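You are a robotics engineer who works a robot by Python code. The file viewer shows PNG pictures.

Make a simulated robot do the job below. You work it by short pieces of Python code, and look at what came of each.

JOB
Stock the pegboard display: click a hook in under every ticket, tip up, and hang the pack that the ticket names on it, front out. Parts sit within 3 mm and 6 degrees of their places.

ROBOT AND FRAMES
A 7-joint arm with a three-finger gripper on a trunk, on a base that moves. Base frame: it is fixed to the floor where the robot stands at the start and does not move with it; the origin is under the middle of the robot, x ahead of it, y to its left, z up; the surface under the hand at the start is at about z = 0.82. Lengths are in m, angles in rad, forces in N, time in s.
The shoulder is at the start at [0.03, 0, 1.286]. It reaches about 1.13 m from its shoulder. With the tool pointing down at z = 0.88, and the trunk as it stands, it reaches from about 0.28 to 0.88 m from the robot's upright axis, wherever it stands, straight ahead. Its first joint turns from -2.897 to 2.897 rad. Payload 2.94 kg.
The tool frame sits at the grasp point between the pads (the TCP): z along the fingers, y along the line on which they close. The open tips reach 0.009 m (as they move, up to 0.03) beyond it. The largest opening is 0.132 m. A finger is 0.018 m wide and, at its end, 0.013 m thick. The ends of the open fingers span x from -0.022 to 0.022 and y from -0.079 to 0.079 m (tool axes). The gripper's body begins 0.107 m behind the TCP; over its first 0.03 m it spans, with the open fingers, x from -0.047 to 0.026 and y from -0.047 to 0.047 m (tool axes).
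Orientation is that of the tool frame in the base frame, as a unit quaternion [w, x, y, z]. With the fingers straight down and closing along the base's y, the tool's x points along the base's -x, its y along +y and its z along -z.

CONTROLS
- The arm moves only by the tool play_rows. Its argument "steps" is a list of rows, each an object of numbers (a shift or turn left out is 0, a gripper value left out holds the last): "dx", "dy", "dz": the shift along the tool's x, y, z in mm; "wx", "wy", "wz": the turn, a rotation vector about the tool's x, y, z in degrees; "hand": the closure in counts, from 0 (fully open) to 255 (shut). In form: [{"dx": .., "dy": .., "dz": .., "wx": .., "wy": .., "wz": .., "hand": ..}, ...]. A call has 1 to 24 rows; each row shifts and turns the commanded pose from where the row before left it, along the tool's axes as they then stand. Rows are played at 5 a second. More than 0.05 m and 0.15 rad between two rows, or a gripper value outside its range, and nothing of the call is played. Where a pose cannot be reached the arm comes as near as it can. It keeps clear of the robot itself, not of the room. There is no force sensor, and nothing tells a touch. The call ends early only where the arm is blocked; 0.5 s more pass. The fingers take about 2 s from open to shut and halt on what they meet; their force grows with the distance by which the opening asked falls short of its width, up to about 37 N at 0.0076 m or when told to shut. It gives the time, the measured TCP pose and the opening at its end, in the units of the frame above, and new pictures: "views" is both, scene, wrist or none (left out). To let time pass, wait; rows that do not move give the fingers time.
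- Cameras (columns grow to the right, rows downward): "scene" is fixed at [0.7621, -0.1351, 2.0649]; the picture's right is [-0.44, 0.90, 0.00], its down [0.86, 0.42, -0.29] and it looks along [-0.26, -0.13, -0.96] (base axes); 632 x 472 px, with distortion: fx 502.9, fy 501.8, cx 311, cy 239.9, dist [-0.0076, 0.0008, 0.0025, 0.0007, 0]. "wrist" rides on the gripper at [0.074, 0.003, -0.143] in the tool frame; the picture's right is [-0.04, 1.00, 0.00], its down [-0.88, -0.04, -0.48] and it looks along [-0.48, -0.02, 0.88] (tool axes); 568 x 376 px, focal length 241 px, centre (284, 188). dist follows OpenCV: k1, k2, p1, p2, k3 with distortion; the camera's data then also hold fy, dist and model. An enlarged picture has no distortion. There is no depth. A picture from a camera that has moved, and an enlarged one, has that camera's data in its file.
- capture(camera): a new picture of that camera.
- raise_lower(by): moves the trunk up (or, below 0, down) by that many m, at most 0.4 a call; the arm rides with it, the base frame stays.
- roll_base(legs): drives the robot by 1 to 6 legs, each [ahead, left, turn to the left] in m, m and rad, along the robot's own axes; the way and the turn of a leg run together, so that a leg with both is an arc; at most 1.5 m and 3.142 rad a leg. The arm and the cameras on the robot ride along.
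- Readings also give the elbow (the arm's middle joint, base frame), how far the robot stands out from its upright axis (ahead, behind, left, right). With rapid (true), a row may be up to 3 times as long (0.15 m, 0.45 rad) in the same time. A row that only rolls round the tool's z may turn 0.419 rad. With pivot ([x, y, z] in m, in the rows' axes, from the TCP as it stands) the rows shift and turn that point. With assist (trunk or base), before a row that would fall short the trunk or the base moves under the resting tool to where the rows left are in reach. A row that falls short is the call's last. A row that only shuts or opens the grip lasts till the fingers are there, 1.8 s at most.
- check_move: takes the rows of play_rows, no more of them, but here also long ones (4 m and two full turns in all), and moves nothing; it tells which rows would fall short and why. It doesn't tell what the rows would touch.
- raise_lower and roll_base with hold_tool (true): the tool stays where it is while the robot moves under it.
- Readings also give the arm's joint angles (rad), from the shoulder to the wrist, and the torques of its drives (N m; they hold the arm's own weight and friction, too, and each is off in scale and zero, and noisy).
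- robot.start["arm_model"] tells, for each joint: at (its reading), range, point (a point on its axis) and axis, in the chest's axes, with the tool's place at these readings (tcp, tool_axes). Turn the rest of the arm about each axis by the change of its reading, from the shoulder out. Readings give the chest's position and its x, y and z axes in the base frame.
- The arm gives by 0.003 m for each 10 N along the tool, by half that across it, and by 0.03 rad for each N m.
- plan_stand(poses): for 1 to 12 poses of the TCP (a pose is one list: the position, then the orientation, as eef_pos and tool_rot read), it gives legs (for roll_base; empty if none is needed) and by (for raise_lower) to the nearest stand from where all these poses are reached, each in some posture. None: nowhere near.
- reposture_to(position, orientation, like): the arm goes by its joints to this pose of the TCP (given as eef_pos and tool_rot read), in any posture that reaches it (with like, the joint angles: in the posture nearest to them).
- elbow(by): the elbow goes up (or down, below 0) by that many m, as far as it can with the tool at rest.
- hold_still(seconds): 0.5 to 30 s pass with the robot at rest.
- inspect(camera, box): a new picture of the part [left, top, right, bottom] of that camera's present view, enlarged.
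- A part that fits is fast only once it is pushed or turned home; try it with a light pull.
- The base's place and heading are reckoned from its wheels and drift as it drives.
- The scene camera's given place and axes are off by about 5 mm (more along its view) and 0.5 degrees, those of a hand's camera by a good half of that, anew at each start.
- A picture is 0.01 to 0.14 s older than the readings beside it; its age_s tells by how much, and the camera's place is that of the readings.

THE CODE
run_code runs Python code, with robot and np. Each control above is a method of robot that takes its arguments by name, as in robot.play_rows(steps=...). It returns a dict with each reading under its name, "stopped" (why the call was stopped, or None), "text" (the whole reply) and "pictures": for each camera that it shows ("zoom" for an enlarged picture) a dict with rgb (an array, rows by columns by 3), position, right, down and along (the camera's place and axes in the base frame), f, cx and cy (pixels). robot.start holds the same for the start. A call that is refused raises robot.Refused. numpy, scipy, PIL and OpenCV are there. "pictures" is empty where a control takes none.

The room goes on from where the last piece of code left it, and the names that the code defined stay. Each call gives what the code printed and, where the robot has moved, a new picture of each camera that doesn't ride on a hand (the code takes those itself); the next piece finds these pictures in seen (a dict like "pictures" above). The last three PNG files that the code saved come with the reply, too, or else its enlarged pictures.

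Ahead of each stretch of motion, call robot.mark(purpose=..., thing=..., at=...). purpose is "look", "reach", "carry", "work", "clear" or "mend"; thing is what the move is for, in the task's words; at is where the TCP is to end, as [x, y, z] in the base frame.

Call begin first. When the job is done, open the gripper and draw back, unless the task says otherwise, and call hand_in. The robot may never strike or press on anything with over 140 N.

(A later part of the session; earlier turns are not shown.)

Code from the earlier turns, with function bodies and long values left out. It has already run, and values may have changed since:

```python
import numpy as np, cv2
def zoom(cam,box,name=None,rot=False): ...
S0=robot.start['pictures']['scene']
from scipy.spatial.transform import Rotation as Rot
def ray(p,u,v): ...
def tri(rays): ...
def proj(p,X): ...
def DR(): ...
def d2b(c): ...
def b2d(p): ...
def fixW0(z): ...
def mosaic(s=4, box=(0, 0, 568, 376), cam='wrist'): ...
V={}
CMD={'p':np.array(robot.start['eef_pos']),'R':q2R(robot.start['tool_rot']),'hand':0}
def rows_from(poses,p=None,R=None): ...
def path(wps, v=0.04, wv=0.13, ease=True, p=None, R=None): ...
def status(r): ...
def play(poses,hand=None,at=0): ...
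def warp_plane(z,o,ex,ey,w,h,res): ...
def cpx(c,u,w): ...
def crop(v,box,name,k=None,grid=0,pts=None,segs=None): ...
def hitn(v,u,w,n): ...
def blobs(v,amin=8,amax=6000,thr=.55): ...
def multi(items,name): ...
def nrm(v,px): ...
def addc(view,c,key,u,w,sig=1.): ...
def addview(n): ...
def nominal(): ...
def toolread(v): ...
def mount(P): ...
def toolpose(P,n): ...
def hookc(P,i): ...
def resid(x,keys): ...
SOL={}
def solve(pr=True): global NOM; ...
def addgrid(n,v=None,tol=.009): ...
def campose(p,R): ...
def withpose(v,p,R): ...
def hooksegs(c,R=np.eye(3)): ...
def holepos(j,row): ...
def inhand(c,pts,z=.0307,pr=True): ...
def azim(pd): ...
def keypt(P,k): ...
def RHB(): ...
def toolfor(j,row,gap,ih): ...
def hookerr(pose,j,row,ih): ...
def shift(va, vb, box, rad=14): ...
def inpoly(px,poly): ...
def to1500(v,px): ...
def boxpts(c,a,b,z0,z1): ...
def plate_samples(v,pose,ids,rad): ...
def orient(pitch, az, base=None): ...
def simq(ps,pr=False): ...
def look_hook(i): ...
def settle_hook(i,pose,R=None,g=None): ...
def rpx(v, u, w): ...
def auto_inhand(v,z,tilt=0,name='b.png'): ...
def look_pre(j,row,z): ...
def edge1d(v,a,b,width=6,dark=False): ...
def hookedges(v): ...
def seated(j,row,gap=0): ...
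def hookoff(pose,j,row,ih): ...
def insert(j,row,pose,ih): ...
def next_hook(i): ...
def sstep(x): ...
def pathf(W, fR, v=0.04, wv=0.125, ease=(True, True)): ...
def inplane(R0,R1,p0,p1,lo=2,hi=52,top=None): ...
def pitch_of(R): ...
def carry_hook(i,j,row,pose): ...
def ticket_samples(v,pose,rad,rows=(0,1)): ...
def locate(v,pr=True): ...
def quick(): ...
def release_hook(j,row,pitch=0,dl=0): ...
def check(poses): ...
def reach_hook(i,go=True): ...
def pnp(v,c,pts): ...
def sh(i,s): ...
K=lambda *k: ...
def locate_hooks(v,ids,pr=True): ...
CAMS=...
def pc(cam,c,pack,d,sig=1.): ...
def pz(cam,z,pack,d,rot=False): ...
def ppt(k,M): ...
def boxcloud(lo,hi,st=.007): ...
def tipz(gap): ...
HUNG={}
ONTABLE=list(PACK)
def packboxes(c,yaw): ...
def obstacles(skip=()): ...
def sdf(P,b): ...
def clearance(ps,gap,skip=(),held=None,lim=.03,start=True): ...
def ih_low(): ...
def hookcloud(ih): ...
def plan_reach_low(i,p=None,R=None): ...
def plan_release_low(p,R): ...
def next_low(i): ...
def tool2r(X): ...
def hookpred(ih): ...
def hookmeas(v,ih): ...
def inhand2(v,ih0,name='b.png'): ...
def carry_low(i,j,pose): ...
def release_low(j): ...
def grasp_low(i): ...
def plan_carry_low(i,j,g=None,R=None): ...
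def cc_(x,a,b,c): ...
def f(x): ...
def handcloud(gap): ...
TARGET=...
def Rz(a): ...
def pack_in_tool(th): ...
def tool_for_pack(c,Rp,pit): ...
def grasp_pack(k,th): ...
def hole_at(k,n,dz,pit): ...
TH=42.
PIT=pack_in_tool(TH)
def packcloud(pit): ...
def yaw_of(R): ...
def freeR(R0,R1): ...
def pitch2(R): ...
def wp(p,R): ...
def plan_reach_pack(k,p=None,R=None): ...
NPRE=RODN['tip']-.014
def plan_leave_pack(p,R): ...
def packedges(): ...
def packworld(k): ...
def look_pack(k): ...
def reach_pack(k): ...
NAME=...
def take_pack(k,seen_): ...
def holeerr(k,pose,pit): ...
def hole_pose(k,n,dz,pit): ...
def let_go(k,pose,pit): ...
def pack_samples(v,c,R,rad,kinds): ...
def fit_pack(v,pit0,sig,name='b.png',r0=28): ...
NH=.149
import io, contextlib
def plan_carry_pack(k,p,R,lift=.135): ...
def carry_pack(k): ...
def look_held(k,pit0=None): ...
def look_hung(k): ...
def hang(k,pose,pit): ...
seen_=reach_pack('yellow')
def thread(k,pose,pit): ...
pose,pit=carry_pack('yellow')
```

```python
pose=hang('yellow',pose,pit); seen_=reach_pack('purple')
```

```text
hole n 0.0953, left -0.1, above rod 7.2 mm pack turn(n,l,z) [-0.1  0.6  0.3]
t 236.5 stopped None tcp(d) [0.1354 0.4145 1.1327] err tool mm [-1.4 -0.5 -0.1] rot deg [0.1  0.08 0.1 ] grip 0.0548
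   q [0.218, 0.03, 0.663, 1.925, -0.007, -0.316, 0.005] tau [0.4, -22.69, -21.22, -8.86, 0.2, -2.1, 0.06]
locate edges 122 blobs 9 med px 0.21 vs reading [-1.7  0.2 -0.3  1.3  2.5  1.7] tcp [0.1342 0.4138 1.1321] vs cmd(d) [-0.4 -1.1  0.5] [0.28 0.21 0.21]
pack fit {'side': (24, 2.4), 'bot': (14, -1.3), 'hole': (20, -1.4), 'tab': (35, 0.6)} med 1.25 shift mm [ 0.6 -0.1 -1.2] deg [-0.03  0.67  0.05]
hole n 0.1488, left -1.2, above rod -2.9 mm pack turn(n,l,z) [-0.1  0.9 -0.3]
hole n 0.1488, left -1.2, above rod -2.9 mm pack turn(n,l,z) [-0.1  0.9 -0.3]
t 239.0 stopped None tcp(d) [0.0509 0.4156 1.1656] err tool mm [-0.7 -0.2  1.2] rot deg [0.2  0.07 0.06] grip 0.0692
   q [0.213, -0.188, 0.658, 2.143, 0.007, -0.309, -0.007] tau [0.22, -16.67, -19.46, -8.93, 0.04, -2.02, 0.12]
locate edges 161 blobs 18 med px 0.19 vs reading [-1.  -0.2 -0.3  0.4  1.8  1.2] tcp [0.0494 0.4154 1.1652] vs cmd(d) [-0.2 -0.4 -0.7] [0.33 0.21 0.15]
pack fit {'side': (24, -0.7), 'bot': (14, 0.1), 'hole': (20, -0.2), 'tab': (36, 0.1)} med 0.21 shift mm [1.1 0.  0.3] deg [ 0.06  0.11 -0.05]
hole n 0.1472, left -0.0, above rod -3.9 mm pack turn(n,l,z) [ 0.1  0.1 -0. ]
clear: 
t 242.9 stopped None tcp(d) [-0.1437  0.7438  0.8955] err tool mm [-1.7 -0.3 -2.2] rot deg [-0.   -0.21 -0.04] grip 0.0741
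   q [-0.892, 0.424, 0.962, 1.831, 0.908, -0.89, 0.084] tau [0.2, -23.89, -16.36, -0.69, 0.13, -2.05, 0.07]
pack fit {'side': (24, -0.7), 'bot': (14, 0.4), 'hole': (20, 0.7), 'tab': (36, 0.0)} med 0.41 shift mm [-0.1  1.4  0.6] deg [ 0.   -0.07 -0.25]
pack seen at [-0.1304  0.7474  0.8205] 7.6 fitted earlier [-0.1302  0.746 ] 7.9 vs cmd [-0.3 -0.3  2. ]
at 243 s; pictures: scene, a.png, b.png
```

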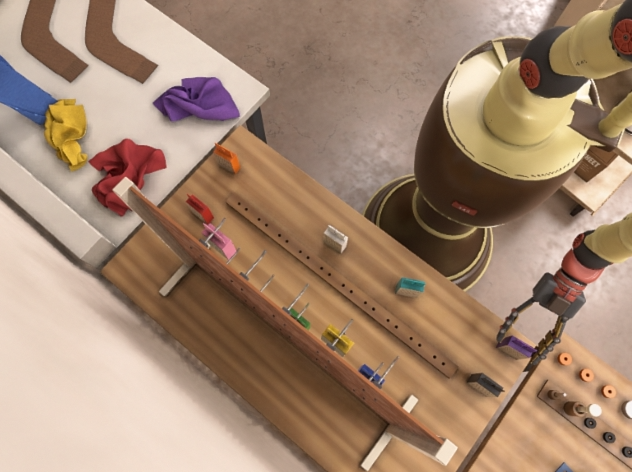

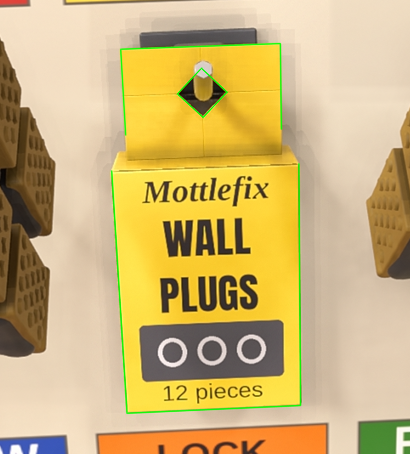

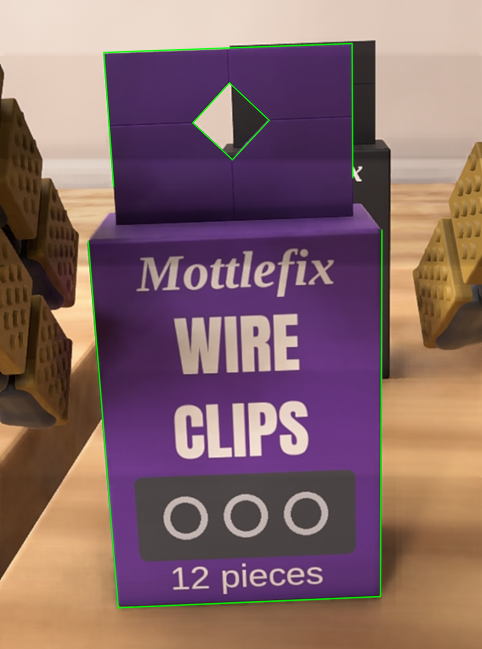

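```python
z=zoom('scene',[480,300,600,390],'a.png'); cs=crop(V['start'],(0,900,400,1150),'c.png',k=2.5)
zz=dict(z); zz['position']=CAMS['s'][0]; zz['right'],zz['down'],zz['along']=CAMS['s'][1].T
vs=withpose(V['start'],*toolpose(SOL,'start'))
S1=dict(S0); S1['position']=CAMS['s'][0]; S1['right'],S1['down'],S1['along']=CAMS['s'][1].T
X,e=tri([ray(S1,557,330),ray(vs,*cpx((vs,0,0,1500/2272),133,729))]); print(b2d(X),e)
g,Rg=grasp_pack('purple',TH); P=b2d(np.vstack([handcloud(.074)[n] for n in('tips','fingers')])@Rg.T+g); print(P.min(0),P.max(0)); print(P[P[:,2]<X[2]+.02].max(0) if (P[:,2]<X[2]+.02).any() else 'all above')
```

```text
[-0.2517  0.8188  0.8105] [2.5, 2.5]
[-0.2449  0.6811  0.8469] [-0.1112  0.8047  0.9715]
all above
at 243 s; pictures: a.png, c.png
```

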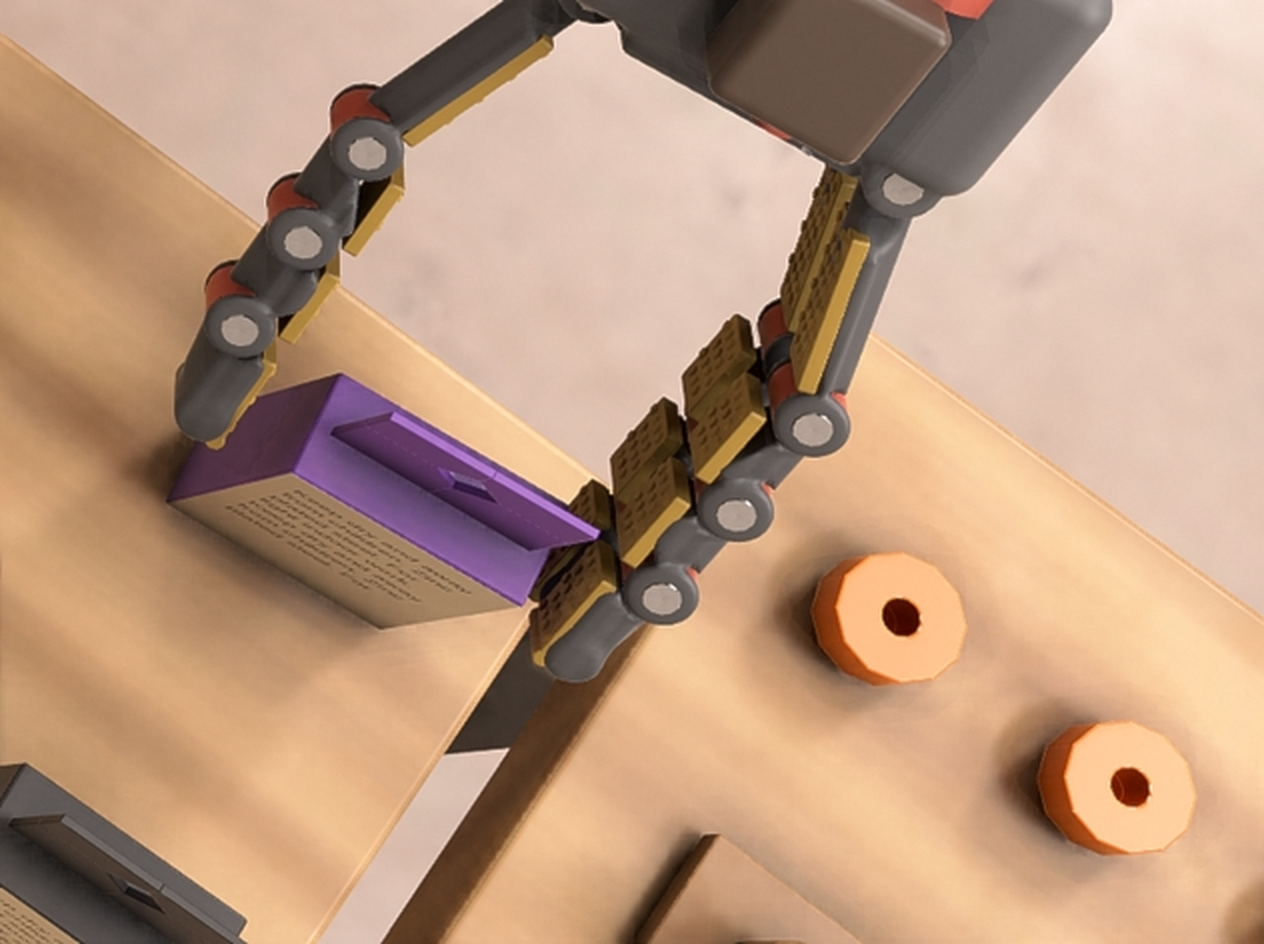

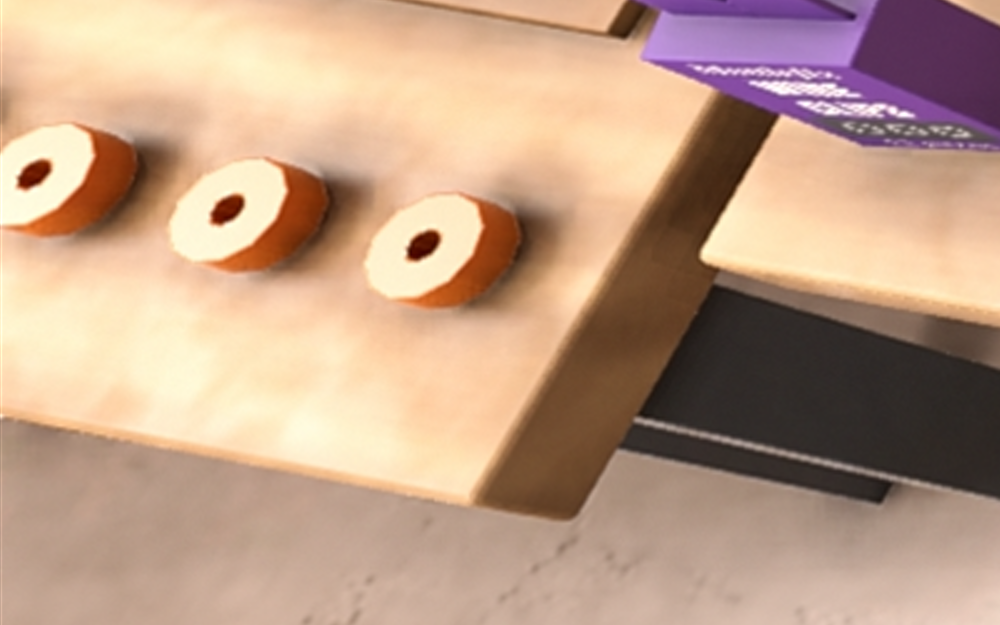

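```python
take_pack('purple',seen_); pose,pit=carry_pack('purple')
```

```text
t 245.5 stopped None tcp(d) [-0.1425  0.7456  0.881 ] err tool mm [-0.4 -0.2  0.9] rot deg [-0.45  0.06  0.04] grip 0.0553
   q [-0.888, 0.454, 0.972, 1.798, 0.894, -0.89, 0.101] tau [-0.22, -24.2, -15.91, -0.63, 0.23, -2.25, 0.08]
lift 0.1 rows 22
clear: held-set00 9@20
t 251.2 stopped None tcp(d) [0.0854 0.1117 0.9369] err tool mm [-1.   1.6  3.6] rot deg [-0.41 -0.01 -0.17] grip 0.0553
   q [0.892, 0.515, 0.752, 1.611, -0.892, -0.654, 0.274] tau [-0.04, -29.39, -21.27, -6.03, 0.38, -2.14, 0.12]
locate edges 47 blobs 3 med px 0.14 vs reading [-0.8 -0.2 -0.5  0.7  1.6  0.5] tcp [0.0847 0.1111 0.9363] vs cmd(d) [ 2.7  1.  -2.3] [-0.28  0.13 -0.08]
pack fit {'side': (24, 0.9), 'bot': (14, -0.6), 'hole': (20, 0.5), 'tab': (32, 0.5)} med 0.62 shift mm [0.4 0.  0.1] deg [-0.1   0.42 -0.04]
hole n 0.0988, left 1.1, above rod 5.8 mm pack turn(n,l,z) [0.  0.5 0.2]
at 251 s; pictures: scene, b.png
```

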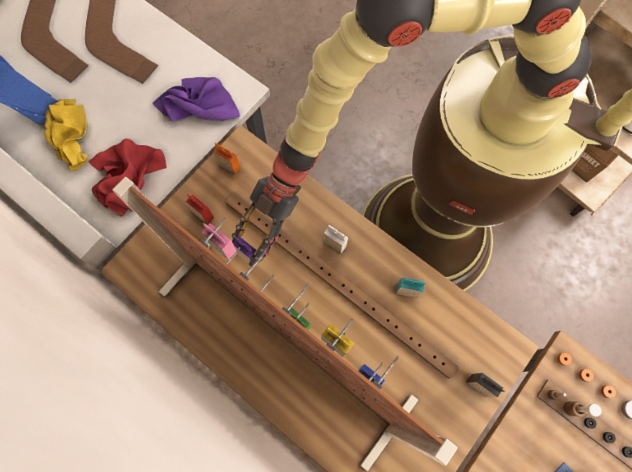

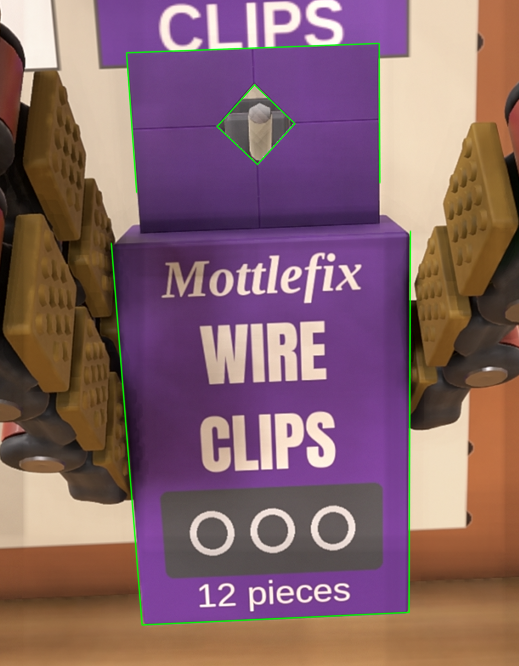

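```python
pose=hang('purple',pose,pit)
c15=(vs,0,0,1500/2272)
def plane(rs): n=np.cross(rs[0][1],rs[1][1]); return n,n@rs[0][0]
n1,d1=plane([ray(vs,*cpx(c15,1114,520)),ray(vs,*cpx(c15,1147,900))])
for uv in((267,88),(200,156)):
    o,d=ray(S1,*uv); print('white table edge',b2d(o+d*(d1-n1@o)/(n1@d)))
X,e=tri([ray(S1,239,116),ray(vs,*cpx(c15,1163,868))]); print('purple cloth tip',b2d(X),e)
X,e=tri([ray(S1,166,167),ray(vs,*cpx(c15,1183,613))]); print('red cloth tip',b2d(X),e)
for k in('orange','red'):
    g,Rg=grasp_pack(k,TH); P=b2d(np.vstack(list(handcloud(.074).values()))@Rg.T+g); Q=P[P[:,1]<-.15]; print(k,P.min(0),Q[:,2].min() if len(Q) else None)
```

```text
hole n 0.0988, left 1.1, above rod 5.8 mm pack turn(n,l,z) [0.  0.5 0.2]
t 253.1 stopped None tcp(d) [0.1366 0.1107 0.9289] err tool mm [-2.4  0.7  0. ] rot deg [-0.05  0.21  0.3 ] grip 0.0553
   q [0.831, 0.599, 0.707, 1.513, -0.873, -0.599, 0.335] tau [-0.24, -32.83, -21.36, -6.37, 0.55, -2.23, 0.04]
locate edges 28 blobs 4 med px 0.18 vs reading [-1.7 -0.4 -0.9  1.5  0.7  1.3] tcp [0.1351 0.1101 0.927 ] vs cmd(d) [ 0.2  0.1 -0.1] [0.06 0.25 0.32]
pack fit {'side': (24, 1.0), 'bot': (14, -0.8), 'hole': (20, -1.2), 'tab': (34, 0.4)} med 0.72 shift mm [0.3 0.  0.1] deg [-0.11  0.46 -0.06]
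hole n 0.1493, left -0.1, above rod -3.5 mm pack turn(n,l,z) [ 0.1  0.7 -0.3]
hole n 0.1493, left -0.1, above rod -3.5 mm pack turn(n,l,z) [ 0.1  0.7 -0.3]
t 255.4 stopped None tcp(d) [0.0517 0.1115 0.9609] err tool mm [-0.4  1.5  2.1] rot deg [ 0.24 -0.21 -0.07] grip 0.0692
   q [0.935, 0.426, 0.768, 1.703, -0.909, -0.674, 0.253] tau [-0.32, -27.63, -20.57, -5.51, 0.34, -2.0, 0.12]
locate edges 51 blobs 6 med px 0.26 vs reading [-1.6 -0.6  0.4  1.7 -0.9  0.8] tcp [0.0505 0.1106 0.9614] vs cmd(d) [ 0.5  0.6 -0.6] [ 0.35 -0.17  0.  ]
pack fit {'side': (24, -0.4), 'bot': (14, 0.1), 'hole': (20, -0.4), 'tab': (36, 0.1)} med 0.31 shift mm [ 0.5 -0.2  0.4] deg [-0.31 -0.59 -0.48]
hole n 0.1460, left 0.1, above rod -3.8 mm pack turn(n,l,z) [-0.3 -0.6 -0.5]
white table edge [-0.9799 -0.9193 -0.6261]
white table edge [-0.2663 -0.6885 -0.1562]
purple cloth tip [-0.2058 -0.2007  0.8074] [0.7, 0.7]
red cloth tip [ 0.0438 -0.2436  0.825 ] [0.3, 0.3]
orange [-0.3278 -0.1869  0.8469] 0.8565255853588678
red [-0.1799 -0.1298  0.8469] None
at 255 s; pictures: scene, b.png, a.png
```

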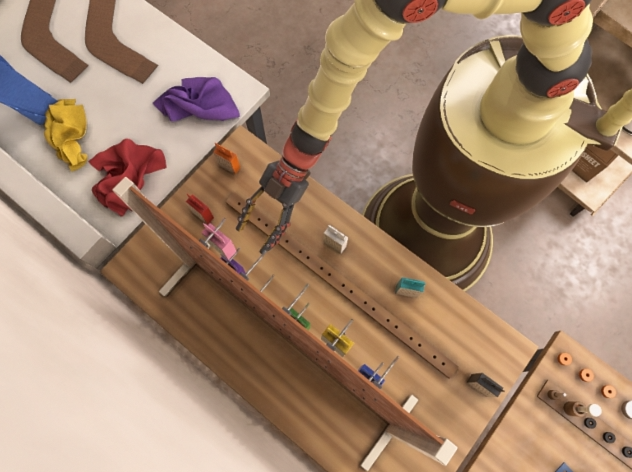

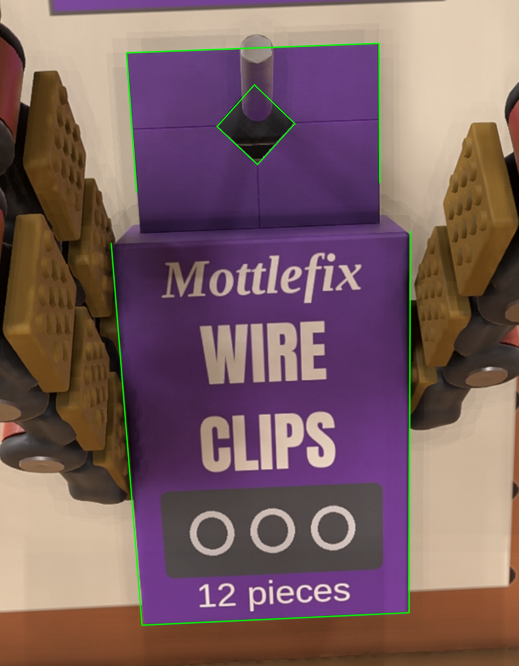

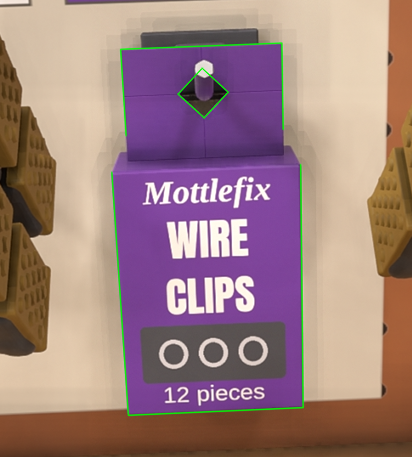

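```python
seen_=reach_pack('orange')
```

```text
clear: 
t 258.3 stopped None tcp(d) [-0.0813 -0.1135  0.8934] err tool mm [-0.7  0.7 -0.2] rot deg [-0.45  0.06  0.05] grip 0.0743
   q [1.414, 0.866, 0.476, 1.403, -1.717, -0.82, 0.543] tau [-0.42, -34.73, -21.65, -6.45, 0.75, -1.8, 0.12]
pack fit {'side': (24, -0.6), 'bot': (14, 0.4), 'hole': (20, 0.5), 'tab': (36, -0.1)} med 0.48 shift mm [-0.3  0.5  0.3] deg [ 0.   -0.19  0.05]
pack seen at [-0.0686 -0.1119  0.8202] 7.9 fitted earlier [-0.0684 -0.1124] 7.9 vs cmd [0.8 0.7 0.1]
at 258 s; pictures: scene, b.png
```

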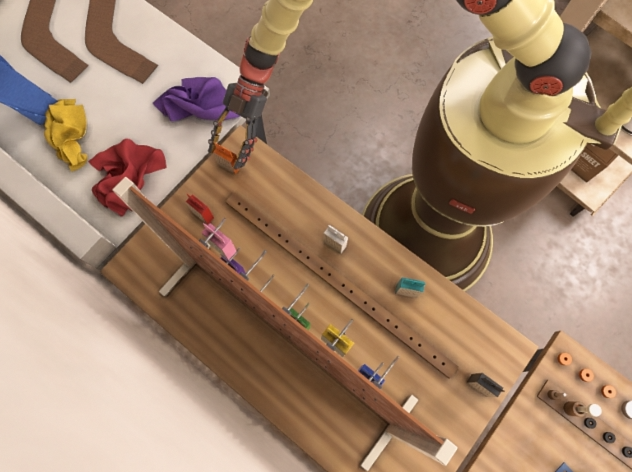

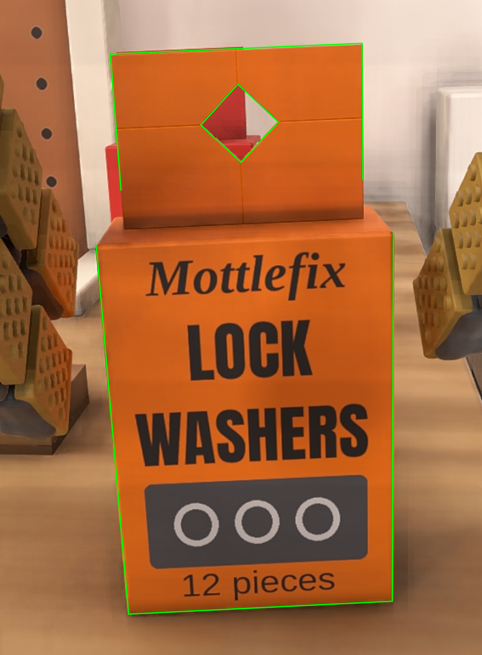

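```python
take_pack('orange',seen_); pose,pit=carry_pack('orange')
```

```text
t 260.5 stopped None tcp(d) [-0.0816 -0.114   0.8803] err tool mm [ 0.5 -0.3  0.6] rot deg [0.04 0.06 0.26] grip 0.0549
   q [1.415, 0.883, 0.485, 1.391, -1.695, -0.817, 0.518] tau [-0.14, -35.62, -20.97, -6.12, 0.9, -2.02, 0.05]
lift 0.07 rows 18
clear: held-set30 9@16
t 265.2 stopped None tcp(d) [0.0824 0.4129 0.9384] err tool mm [-0.1 -2.   0.3] rot deg [-0.13 -0.16  0.22] grip 0.0549
   q [0.225, 0.326, 0.927, 1.808, -0.019, -0.764, 0.007] tau [-0.21, -24.78, -18.88, -4.05, 0.19, -2.23, 0.03]
locate edges 58 blobs 8 med px 0.2 vs reading [-0.9  0.7 -0.4 -0.   1.5  0. ] tcp [0.0816 0.4128 0.9377] vs cmd(d) [-0.5 -2.1 -0.8] [-0.09 -0.02  0.19]
pack fit {'side': (24, 0.9), 'bot': (14, -0.7), 'hole': (20, 0.6), 'tab': (32, 0.8)} med 0.88 shift mm [ 1.3 -0.1 -0.4] deg [-0.12  0.53  0.03]
hole n 0.0966, left -2.2, above rod 6.8 mm pack turn(n,l,z) [ 0.1  0.5 -0. ]
at 265 s; pictures: scene, b.png
```

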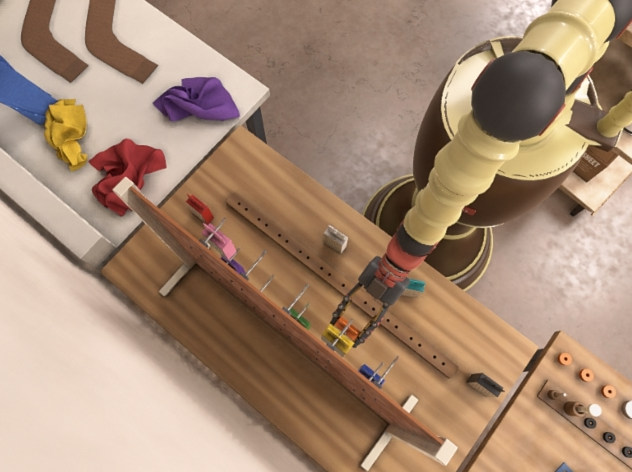

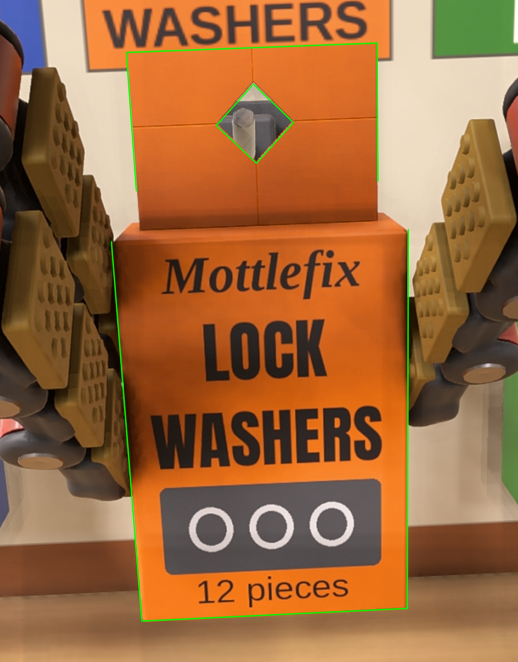

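```python
pose=hang('orange',pose,pit); seen_=reach_pack('teal')
```

```text
hole n 0.0966, left -2.2, above rod 6.8 mm pack turn(n,l,z) [ 0.1  0.5 -0. ]
t 267.1 stopped None tcp(d) [0.1342 0.4148 0.9276] err tool mm [-0.2 -0.1  0.2] rot deg [ 0.49  0.11 -0.44] grip 0.0549
   q [0.211, 0.417, 0.88, 1.684, 0.007, -0.679, -0.012] tau [-0.51, -27.6, -19.82, -4.94, 0.17, -2.26, 0.06]
locate edges 37 blobs 7 med px 0.21 vs reading [-0.9 -0.2  0.1 -0.7  1.5  1.5] tcp [0.1341 0.4147 0.9272] vs cmd(d) [ 0.1 -0.2 -0.4] [ 0.39  0.18 -0.31]
pack fit {'side': (24, 1.2), 'bot': (14, -0.9), 'hole': (20, -0.5), 'tab': (35, 0.7)} med 0.9 shift mm [ 1.2 -0.1 -0.3] deg [-0.11  0.57  0.02]
hole n 0.1491, left 0.1, above rod -3.6 mm pack turn(n,l,z) [-0.6  0.8 -0.1]
hole n 0.1491, left 0.1, above rod -3.6 mm pack turn(n,l,z) [-0.6  0.8 -0.1]
t 269.6 stopped None tcp(d) [0.0507 0.4162 0.9615] err tool mm [-0.3  1.3  2.1] rot deg [ 0.27 -0.12 -0.33] grip 0.0704
   q [0.211, 0.227, 0.942, 1.909, 0.003, -0.778, -0.009] tau [0.24, -23.07, -18.24, -3.11, 0.01, -2.14, 0.11]
locate edges 66 blobs 9 med px 0.22 vs reading [-0.4 -0.1 -0.4 -0.3  1.9  0.5] tcp [0.0502 0.4159 0.9613] vs cmd(d) [ 1.3  1.1 -1.3] [ 0.29  0.06 -0.27]
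pack fit {'side': (24, -0.4), 'bot': (14, 0.1), 'hole': (20, 0.1), 'tab': (36, 0.1)} med 0.29 shift mm [1.1 0.2 0.2] deg [ 0.31 -0.53  0.51]
hole n 0.1466, left -0.0, above rod -4.0 mm pack turn(n,l,z) [ 0.3 -0.5  0.5]
clear: 
t 271.9 stopped None tcp(d) [-0.1027  0.4618  0.8937] err tool mm [-1.  -0.2 -0.2] rot deg [-0.07 -0.22 -0.01] grip 0.0743
   q [0.435, 0.281, 1.201, 1.939, -0.583, -1.068, -0.204] tau [-0.5, -18.94, -13.44, 1.67, -0.2, -2.03, 0.13]
pack fit {'side': (24, -0.7), 'bot': (14, 0.5), 'hole': (20, 0.8), 'tab': (36, -0.1)} med 0.63 shift mm [0.6 0.9 0.1] deg [ 0.02 -0.15  0.29]
pack seen at [-0.0912  0.469   0.82  ] 27.6 fitted earlier [-0.0914  0.4678] 27.4 vs cmd [ 0.1 -0.2  1.3]
at 272 s; pictures: scene, a.png, b.png
```

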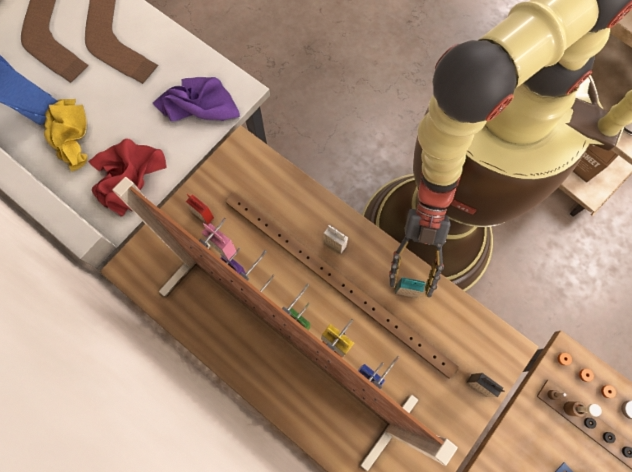

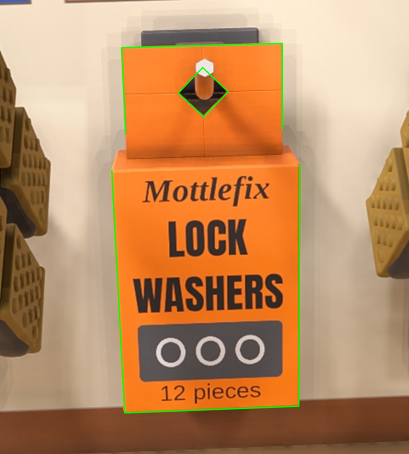

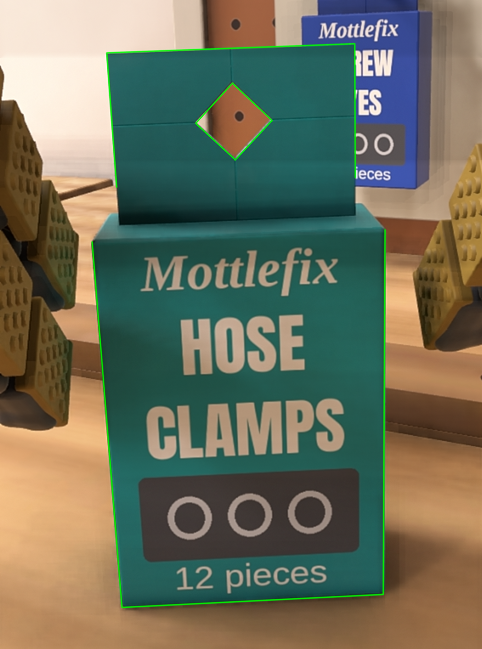

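```python
take_pack('teal',seen_); pose,pit=carry_pack('teal')
```

```text
t 274.4 stopped None tcp(d) [-0.1012  0.4626  0.8799] err tool mm [-0.3 -1.   1.7] rot deg [ 0.07 -0.14  0.34] grip 0.0549
   q [0.426, 0.316, 1.216, 1.901, -0.572, -1.079, -0.208] tau [-0.07, -18.79, -13.38, 2.0, -0.39, -1.99, 0.12]
lift 0.07 rows 12
clear: held-set21 9@10
t 278.0 stopped None tcp(d) [0.0817 0.3132 1.1429] err tool mm [-0.6 -0.1 -1.1] rot deg [-0.2   0.09 -0.01] grip 0.0549
   q [0.487, -0.01, 0.618, 2.059, -0.564, -0.401, 0.339] tau [-0.22, -19.76, -20.4, -8.75, 0.31, -2.07, 0.14]
locate edges 166 blobs 15 med px 0.18 vs reading [-0.5 -0.1 -0.4 -1.4  2.2  0.3] tcp [0.0804 0.3124 1.1418] vs cmd(d) [-1.6 -0.9  0.1] [-0.23  0.19 -0.02]
pack fit {'side': (24, 1.8), 'bot': (14, -1.2), 'hole': (20, 0.4), 'tab': (34, 0.8)} med 1.0 shift mm [ 0.1 -0.1  0.1] deg [-0.22  0.63  0.07]
hole n 0.0945, left -0.9, above rod 8.2 mm pack turn(n,l,z) [-0.1  0.8  0.3]
at 278 s; pictures: scene, b.png
```

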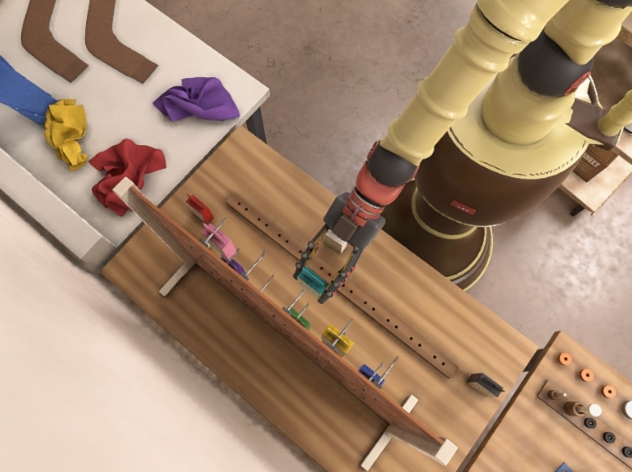

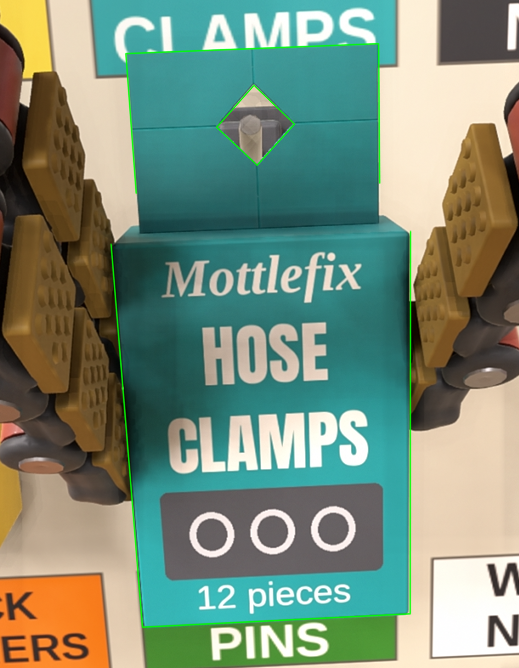

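```python
pose=hang('teal',pose,pit); seen_=reach_pack('black')
```

```text
hole n 0.0945, left -0.9, above rod 8.2 mm pack turn(n,l,z) [-0.1  0.8  0.3]
t 280.3 stopped None tcp(d) [0.1356 0.3137 1.13  ] err tool mm [-0.1  0.5  0.6] rot deg [ 0.56 -0.11  0.04] grip 0.0549
   q [0.445, 0.096, 0.623, 1.916, -0.492, -0.363, 0.307] tau [-0.54, -23.16, -21.88, -9.46, 0.26, -2.1, 0.13]
locate edges 140 blobs 0 med px 0.15 vs reading [-0.3 -0.3 -0.2 -1.4  1.4  0.8] tcp [0.1353 0.3133 1.1302] vs cmd(d) [ 0.2  0.1 -0.1] [ 0.4  -0.01  0.05]
pack fit {'side': (24, 1.7), 'bot': (14, -1.1), 'hole': (19, -1.1), 'tab': (35, 0.7)} med 0.97 shift mm [ 0.2 -0.1  0.2] deg [-0.2   0.65  0.07]
hole n 0.1494, left 0.2, above rod -3.4 mm pack turn(n,l,z) [-0.4  0.6 -0.3]
hole n 0.1494, left 0.2, above rod -3.4 mm pack turn(n,l,z) [-0.4  0.6 -0.3]
t 282.5 stopped None tcp(d) [0.0523 0.3149 1.1652] err tool mm [-1.5  1.7  1.5] rot deg [ 0.56 -0.11  0.04] grip 0.0693
   q [0.497, -0.096, 0.595, 2.142, -0.586, -0.38, 0.358] tau [0.03, -17.41, -19.35, -8.47, 0.33, -1.95, 0.13]
locate edges 162 blobs 28 med px 0.2 vs reading [-1.2  0.1 -0.2 -1.3  0.6  0.3] tcp [0.0511 0.3146 1.1653] vs cmd(d) [1.  1.4 0.2] [ 0.42 -0.11  0.05]
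pack fit {'side': (24, -0.5), 'bot': (14, 0.1), 'hole': (20, -0.3), 'tab': (36, 0.2)} med 0.25 shift mm [1.4 0.2 0.3] deg [ 0.2  -0.46 -0.1 ]
hole n 0.1470, left 0.1, above rod -3.9 mm pack turn(n,l,z) [ 0.2 -0.5 -0.1]
clear: 
t 286.8 stopped None tcp(d) [-0.028   0.738   0.8938] err tool mm [-0.1  1.5 -1.5] rot deg [-0.12  0.18  0.14] grip 0.0745
   q [-0.651, 0.49, 0.902, 1.677, 0.859, -0.789, -0.066] tau [-0.02, -27.36, -18.13, -3.12, 0.01, -2.08, 0.11]
pack fit {'side': (24, -0.7), 'bot': (14, 0.2), 'hole': (20, 0.6), 'tab': (36, 0.0)} med 0.42 shift mm [0.6 1.7 0.1] deg [ 0.08 -0.05 -0.02]
pack seen at [-0.0131  0.739   0.82  ] 2.8 fitted earlier [-0.0137  0.7372] 2.8 vs cmd [-0.8  1.4  0.3]
at 287 s; pictures: scene, a.png, b.png
```

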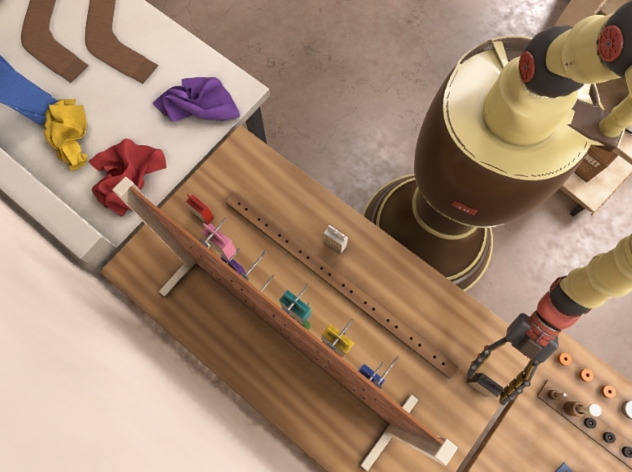

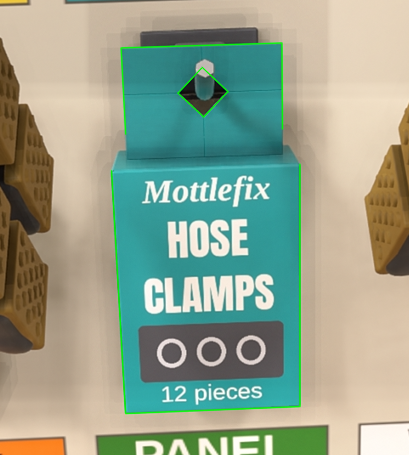

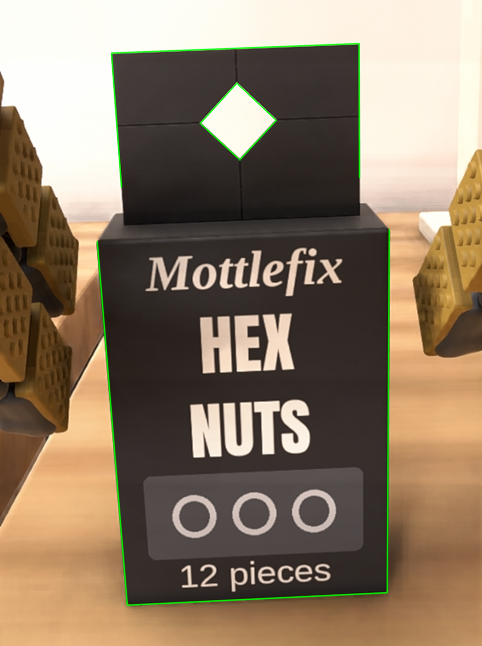

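```python
take_pack('black',seen_); pose,pit=carry_pack('black')
```

```text
t 289.3 stopped None tcp(d) [-0.0273  0.736   0.881 ] err tool mm [ 0.6 -2.2 -0.9] rot deg [-0.19 -0.32 -0.46] grip 0.055
   q [-0.651, 0.52, 0.915, 1.651, 0.841, -0.808, -0.056] tau [-0.05, -27.23, -18.33, -3.06, 0.04, -2.16, 0.06]
lift 0.07 rows 19
clear: held-set11 9@17
t 294.4 stopped None tcp(d) [0.0819 0.2109 1.144 ] err tool mm [-1.6 -0.8 -1.6] rot deg [-0.42 -0.16 -0.15] grip 0.055
   q [0.717, 0.11, 0.525, 2.007, -0.969, -0.464, 0.56] tau [0.25, -22.2, -20.74, -8.72, 0.53, -2.03, 0.13]
locate edges 150 blobs 13 med px 0.19 vs reading [-0.8  0.2 -0.2  0.6  1.   1.9] tcp [0.082  0.2111 1.1426] vs cmd(d) [-0.1 -0.6  0.8] [-0.31 -0.12  0.01]
pack fit {'side': (24, 1.2), 'bot': (14, -1.0), 'hole': (20, 0.3), 'tab': (36, 1.0)} med 1.06 shift mm [ 0.4 -0.  -0.2] deg [ 0.2   0.63 -0.04]
hole n 0.0960, left -0.9, above rod 8.7 mm pack turn(n,l,z) [0.4 0.5 0.2]
at 294 s; pictures: scene, b.png
```

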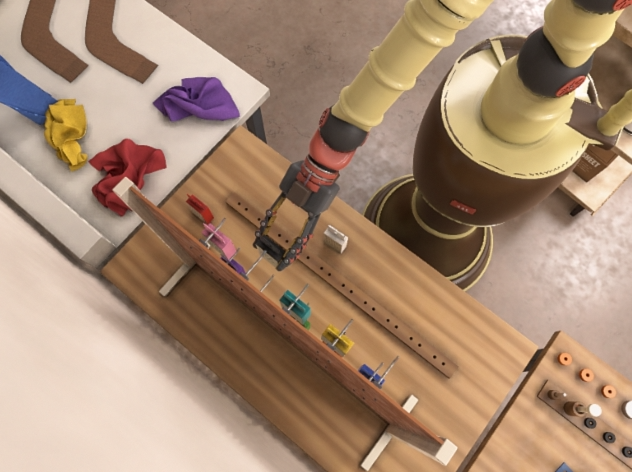

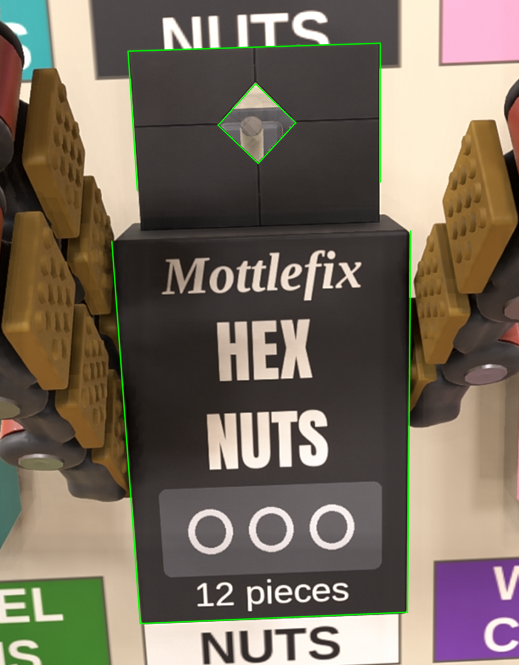

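```python
pose=hang('black',pose,pit); seen_=reach_pack('white')
```

```text
hole n 0.0960, left -0.9, above rod 8.7 mm pack turn(n,l,z) [0.4 0.5 0.2]
t 296.3 stopped None tcp(d) [0.1372 0.2109 1.1317] err tool mm [-2.4 -1.   1. ] rot deg [ 0.43 -0.02 -0.28] grip 0.055
   q [0.654, 0.204, 0.518, 1.885, -0.909, -0.41, 0.557] tau [0.33, -25.75, -21.53, -9.15, 0.52, -2.01, 0.1]
locate edges 119 blobs 10 med px 0.21 vs reading [-1.6  0.6 -0.5 -1.2  1.   0.8] tcp [0.1353 0.212  1.131 ] vs cmd(d) [0.5 0.1 0.4] [ 0.46  0.07 -0.19]
pack fit {'side': (24, 1.3), 'bot': (14, -1.0), 'hole': (20, 0.1), 'tab': (35, 0.7)} med 1.19 shift mm [ 0.3 -0.  -0.1] deg [ 0.17  0.63 -0.04]
hole n 0.1495, left 0.4, above rod -2.9 mm pack turn(n,l,z) [-0.3  0.7 -0.3]
hole n 0.1495, left 0.4, above rod -2.9 mm pack turn(n,l,z) [-0.3  0.7 -0.3]
t 298.8 stopped None tcp(d) [0.0514 0.2114 1.1648] err tool mm [-1.  -0.2  1.2] rot deg [ 0.36  0.04 -0.14] grip 0.0691
   q [0.747, 0.035, 0.492, 2.098, -1.019, -0.456, 0.59] tau [0.28, -20.58, -19.7, -8.48, 0.52, -1.91, 0.12]
locate edges 153 blobs 15 med px 0.19 vs reading [-0.  -0.3 -0.3  0.7  1.5  0.2] tcp [0.0509 0.2118 1.1639] vs cmd(d) [ 1.   0.2 -1. ] [ 0.43  0.13 -0.11]
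pack fit {'side': (24, -0.6), 'bot': (14, 0.2), 'hole': (20, 0.7), 'tab': (36, 0.2)} med 0.42 shift mm [1.9 0.5 0.1] deg [ 0.43 -0.49  0.01]
hole n 0.1475, left 0.1, above rod -4.1 mm pack turn(n,l,z) [ 0.4 -0.5  0. ]
clear: 
t 301.6 stopped None tcp(d) [-0.0842  0.249   0.893 ] err tool mm [-1.9 -0.3  1.7] rot deg [-0.2  -0.04 -0.22] grip 0.0747
   q [0.922, 0.36, 1.049, 1.918, -0.675, -0.981, -0.155] tau [-0.6, -20.81, -14.6, 0.22, -0.07, -2.0, 0.14]
pack fit {'side': (24, -0.0), 'bot': (14, 0.1), 'hole': (20, 1.6), 'tab': (36, -0.1)} med 0.91 shift mm [-0.1  0.5  0.5] deg [-0.19 -0.05  0.11]
pack seen at [-0.0736  0.2502  0.8204] 3.2 fitted earlier [-0.0735  0.2499] 3.1 vs cmd [1.7 0.6 1.3]
at 302 s; pictures: scene, a.png, b.png
```

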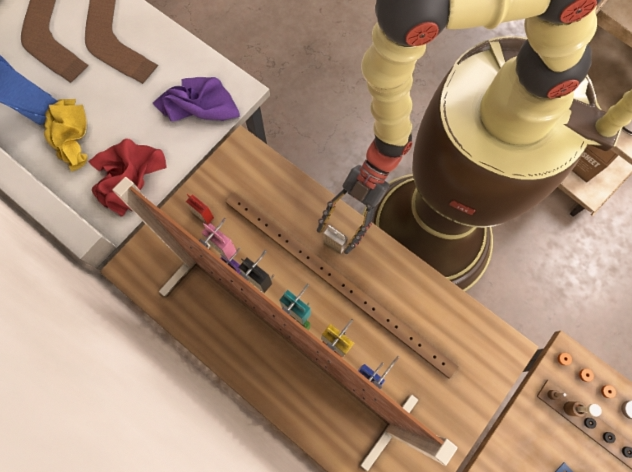

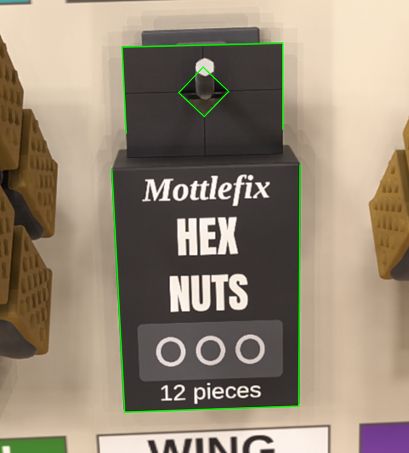

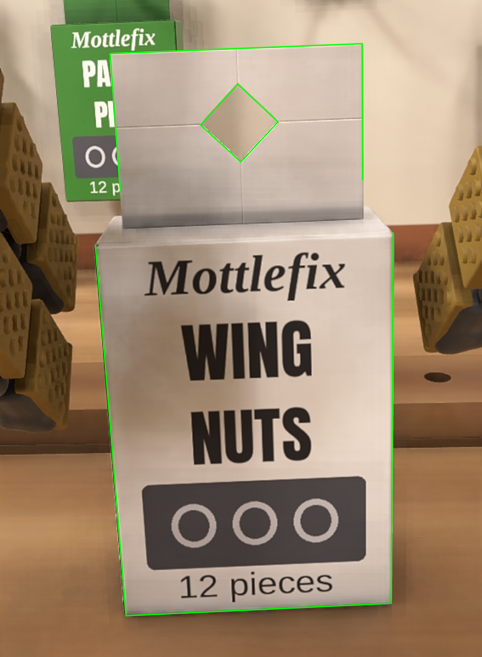

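```python
take_pack('white',seen_); pose,pit=carry_pack('white')
```

```text
t 303.8 stopped None tcp(d) [-0.0863  0.2493  0.8801] err tool mm [ 0.5 -0.2  1.1] rot deg [-0.32  0.08 -0.05] grip 0.0547
   q [0.927, 0.393, 1.061, 1.887, -0.675, -0.99, -0.166] tau [0.22, -21.82, -14.35, 0.73, -0.25, -2.29, 0.04]
lift 0.07 rows 9
clear: held-set10 9@7
t 306.0 stopped None tcp(d) [0.0816 0.212  0.9386] err tool mm [ 0.2  0.3 -0.3] rot deg [-0.07 -0.17  0.07] grip 0.0547
   q [0.716, 0.415, 0.829, 1.735, -0.592, -0.707, 0.12] tau [0.19, -26.71, -20.14, -4.96, 0.21, -2.17, 0.12]
locate edges 59 blobs 7 med px 0.15 vs reading [-0.7 -0.3 -1.   0.7  1.5  0.5] tcp [0.081  0.2114 0.9376] vs cmd(d) [-1.  -0.3 -0.9] [ 0.05 -0.11  0.1 ]
pack fit {'side': (24, 1.9), 'bot': (14, -1.1), 'hole': (20, -0.4), 'tab': (32, 0.9)} med 1.13 shift mm [ 0.6 -0.1  0.5] deg [-0.2   0.58  0.06]
hole n 0.0953, left -0.3, above rod 7.6 mm pack turn(n,l,z) [-0.2  0.5 -0. ]
at 306 s; pictures: scene, b.png
```

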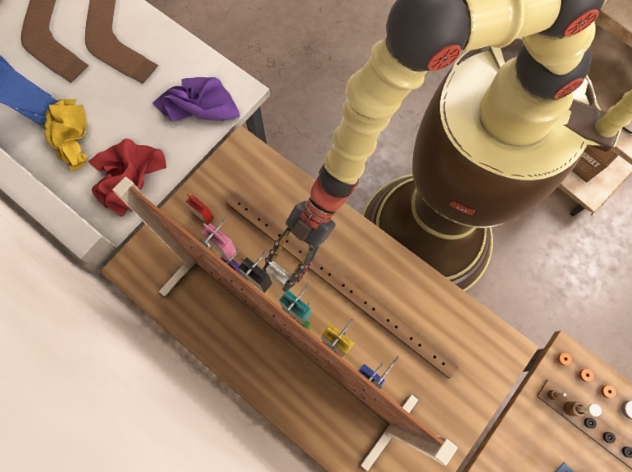

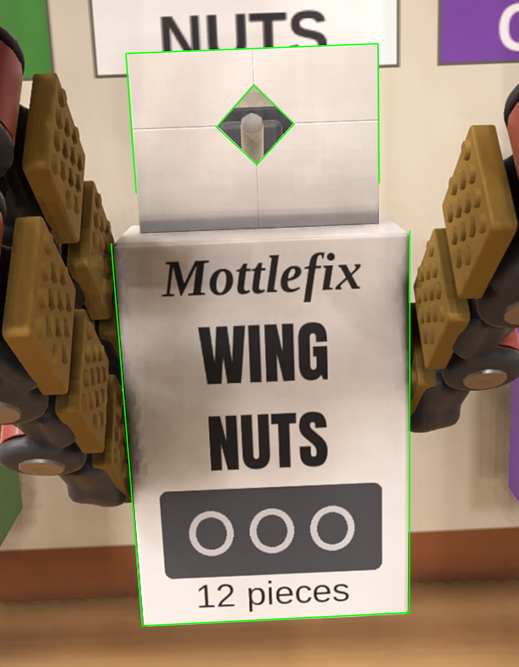

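```python
pose=hang('white',pose,pit); seen_=reach_pack('red')
```

```text
hole n 0.0953, left -0.3, above rod 7.6 mm pack turn(n,l,z) [-0.2  0.5 -0. ]
t 307.9 stopped None tcp(d) [0.135  0.2107 0.9255] err tool mm [ 0.7 -0.9  1.1] rot deg [-0.12 -0.18 -0.04] grip 0.0547
   q [0.661, 0.506, 0.784, 1.618, -0.578, -0.641, 0.171] tau [-0.68, -29.31, -20.77, -5.8, 0.39, -2.28, 0.08]
locate edges 36 blobs 7 med px 0.32 vs reading [-1.3 -0.3  0.1  0.6  1.1  2.2] tcp [0.1344 0.2106 0.9259] vs cmd(d) [-0.3 -1.  -0.9] [ 0.01 -0.07  0.12]
pack fit {'side': (24, 2.1), 'bot': (14, -1.3), 'hole': (18, -1.1), 'tab': (35, 0.8)} med 1.05 shift mm [ 0.6 -0.1  0.5] deg [-0.19  0.65  0.04]
hole n 0.1488, left -1.1, above rod -4.2 mm pack turn(n,l,z) [-0.1  0.6 -0. ]
hole n 0.1488, left -1.1, above rod -4.2 mm pack turn(n,l,z) [-0.1  0.6 -0. ]
t 310.0 stopped None tcp(d) [0.0504 0.2112 0.9634] err tool mm [-1.7 -1.2 -0.5] rot deg [-0.07 -0.17  0.07] grip 0.0691
   q [0.75, 0.326, 0.84, 1.826, -0.625, -0.717, 0.119] tau [-0.84, -24.69, -19.1, -4.09, 0.2, -2.02, 0.12]
locate edges 58 blobs 9 med px 0.14 vs reading [ 0.6  1.  -2.4  1.   0.9  0.9] tcp [0.051  0.2123 0.9603] vs cmd(d) [ 1.3 -0.1 -1.5] [ 0.03 -0.12  0.11]
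pack fit {'side': (24, 0.3), 'bot': (14, -0.1), 'hole': (20, -0.3), 'tab': (36, -0.1)} med 0.21 shift mm [ 1.4  0.3 -1.9] deg [ 0.18 -0.73 -0.04]
hole n 0.1467, left 0.2, above rod -6.1 mm pack turn(n,l,z) [ 0.2 -0.7 -0. ]
Traceback (most recent call last):
  File "code98", line 2, in <module>
    pose=hang('white',pose,pit); seen_=reach_pack('red')
  File "code84", line 10, in hang
    pose,pit2=thread(k,pose,pit); return let_go(k,pose,pit2)
                                         ~~~~~~^^^^^^^^^^^^^
  File "code77", line 8, in let_go
    h=holepos(*TARGET[k]); HUNG[k]=np.array([NH,h[1],h[2]-.0042-PK['hz']]); return look_hung(k)
                                                                                   ~~~~~~~~~^^^
  File "code84", line 7, in look_hung
    if not(.13<o[0]<.165 and abs(o[1])<.0015 and -.0055<o[2]<-.0025) or Rot.from_matrix(DR().T@R@pit[1]).magnitude()>np.radians(3.5): raise RuntimeError('check the hang')
                                                                                                                                      ^^^^^^^^^^^^^^^^^^^^^^^^^^^^^^^^^^^^
RuntimeError: check the hang
at 310 s; pictures: scene, b.png, a.png
```

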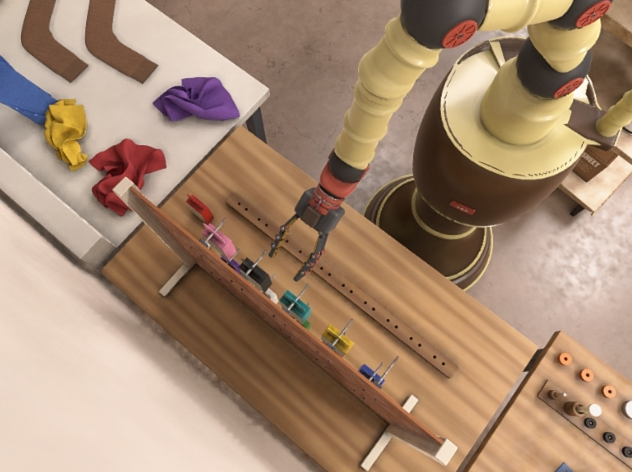

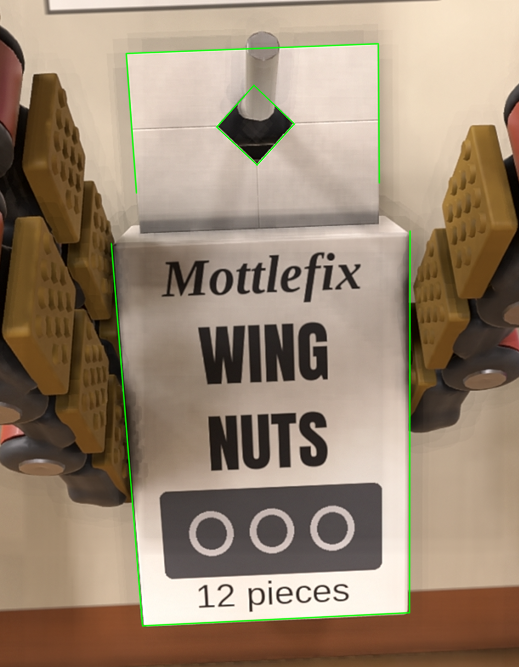

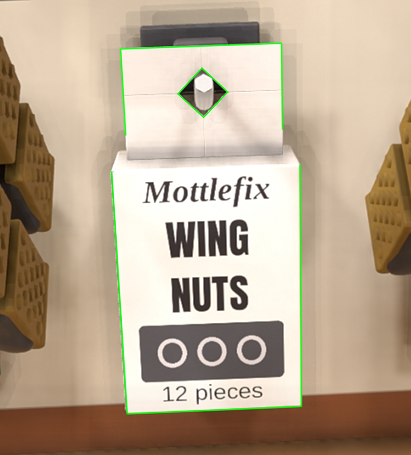

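```python
pose=V['cur']['pose']; V['droop']=mosaic(6,(195,150,375,260)); vv=withpose(V['droop'],*pose)
def RH_(): return np.array([[0,0,1.],[0,1,0],[-1,0,0]]).T
segs=[proj(vv,d2b(s)) for s in hooksegs(seated(1,0,.001),RH_())]
c1=crop(V['droop'],(380,100,720,460),'a.png',k=2.6,segs=segs); c1=crop(V['droop'],(380,100,720,460),'b.png',k=2.6)
z=zoom('scene',[225,255,320,330],'c.png')
```

```text
at 310 s; pictures: a.png, b.png, c.png
```

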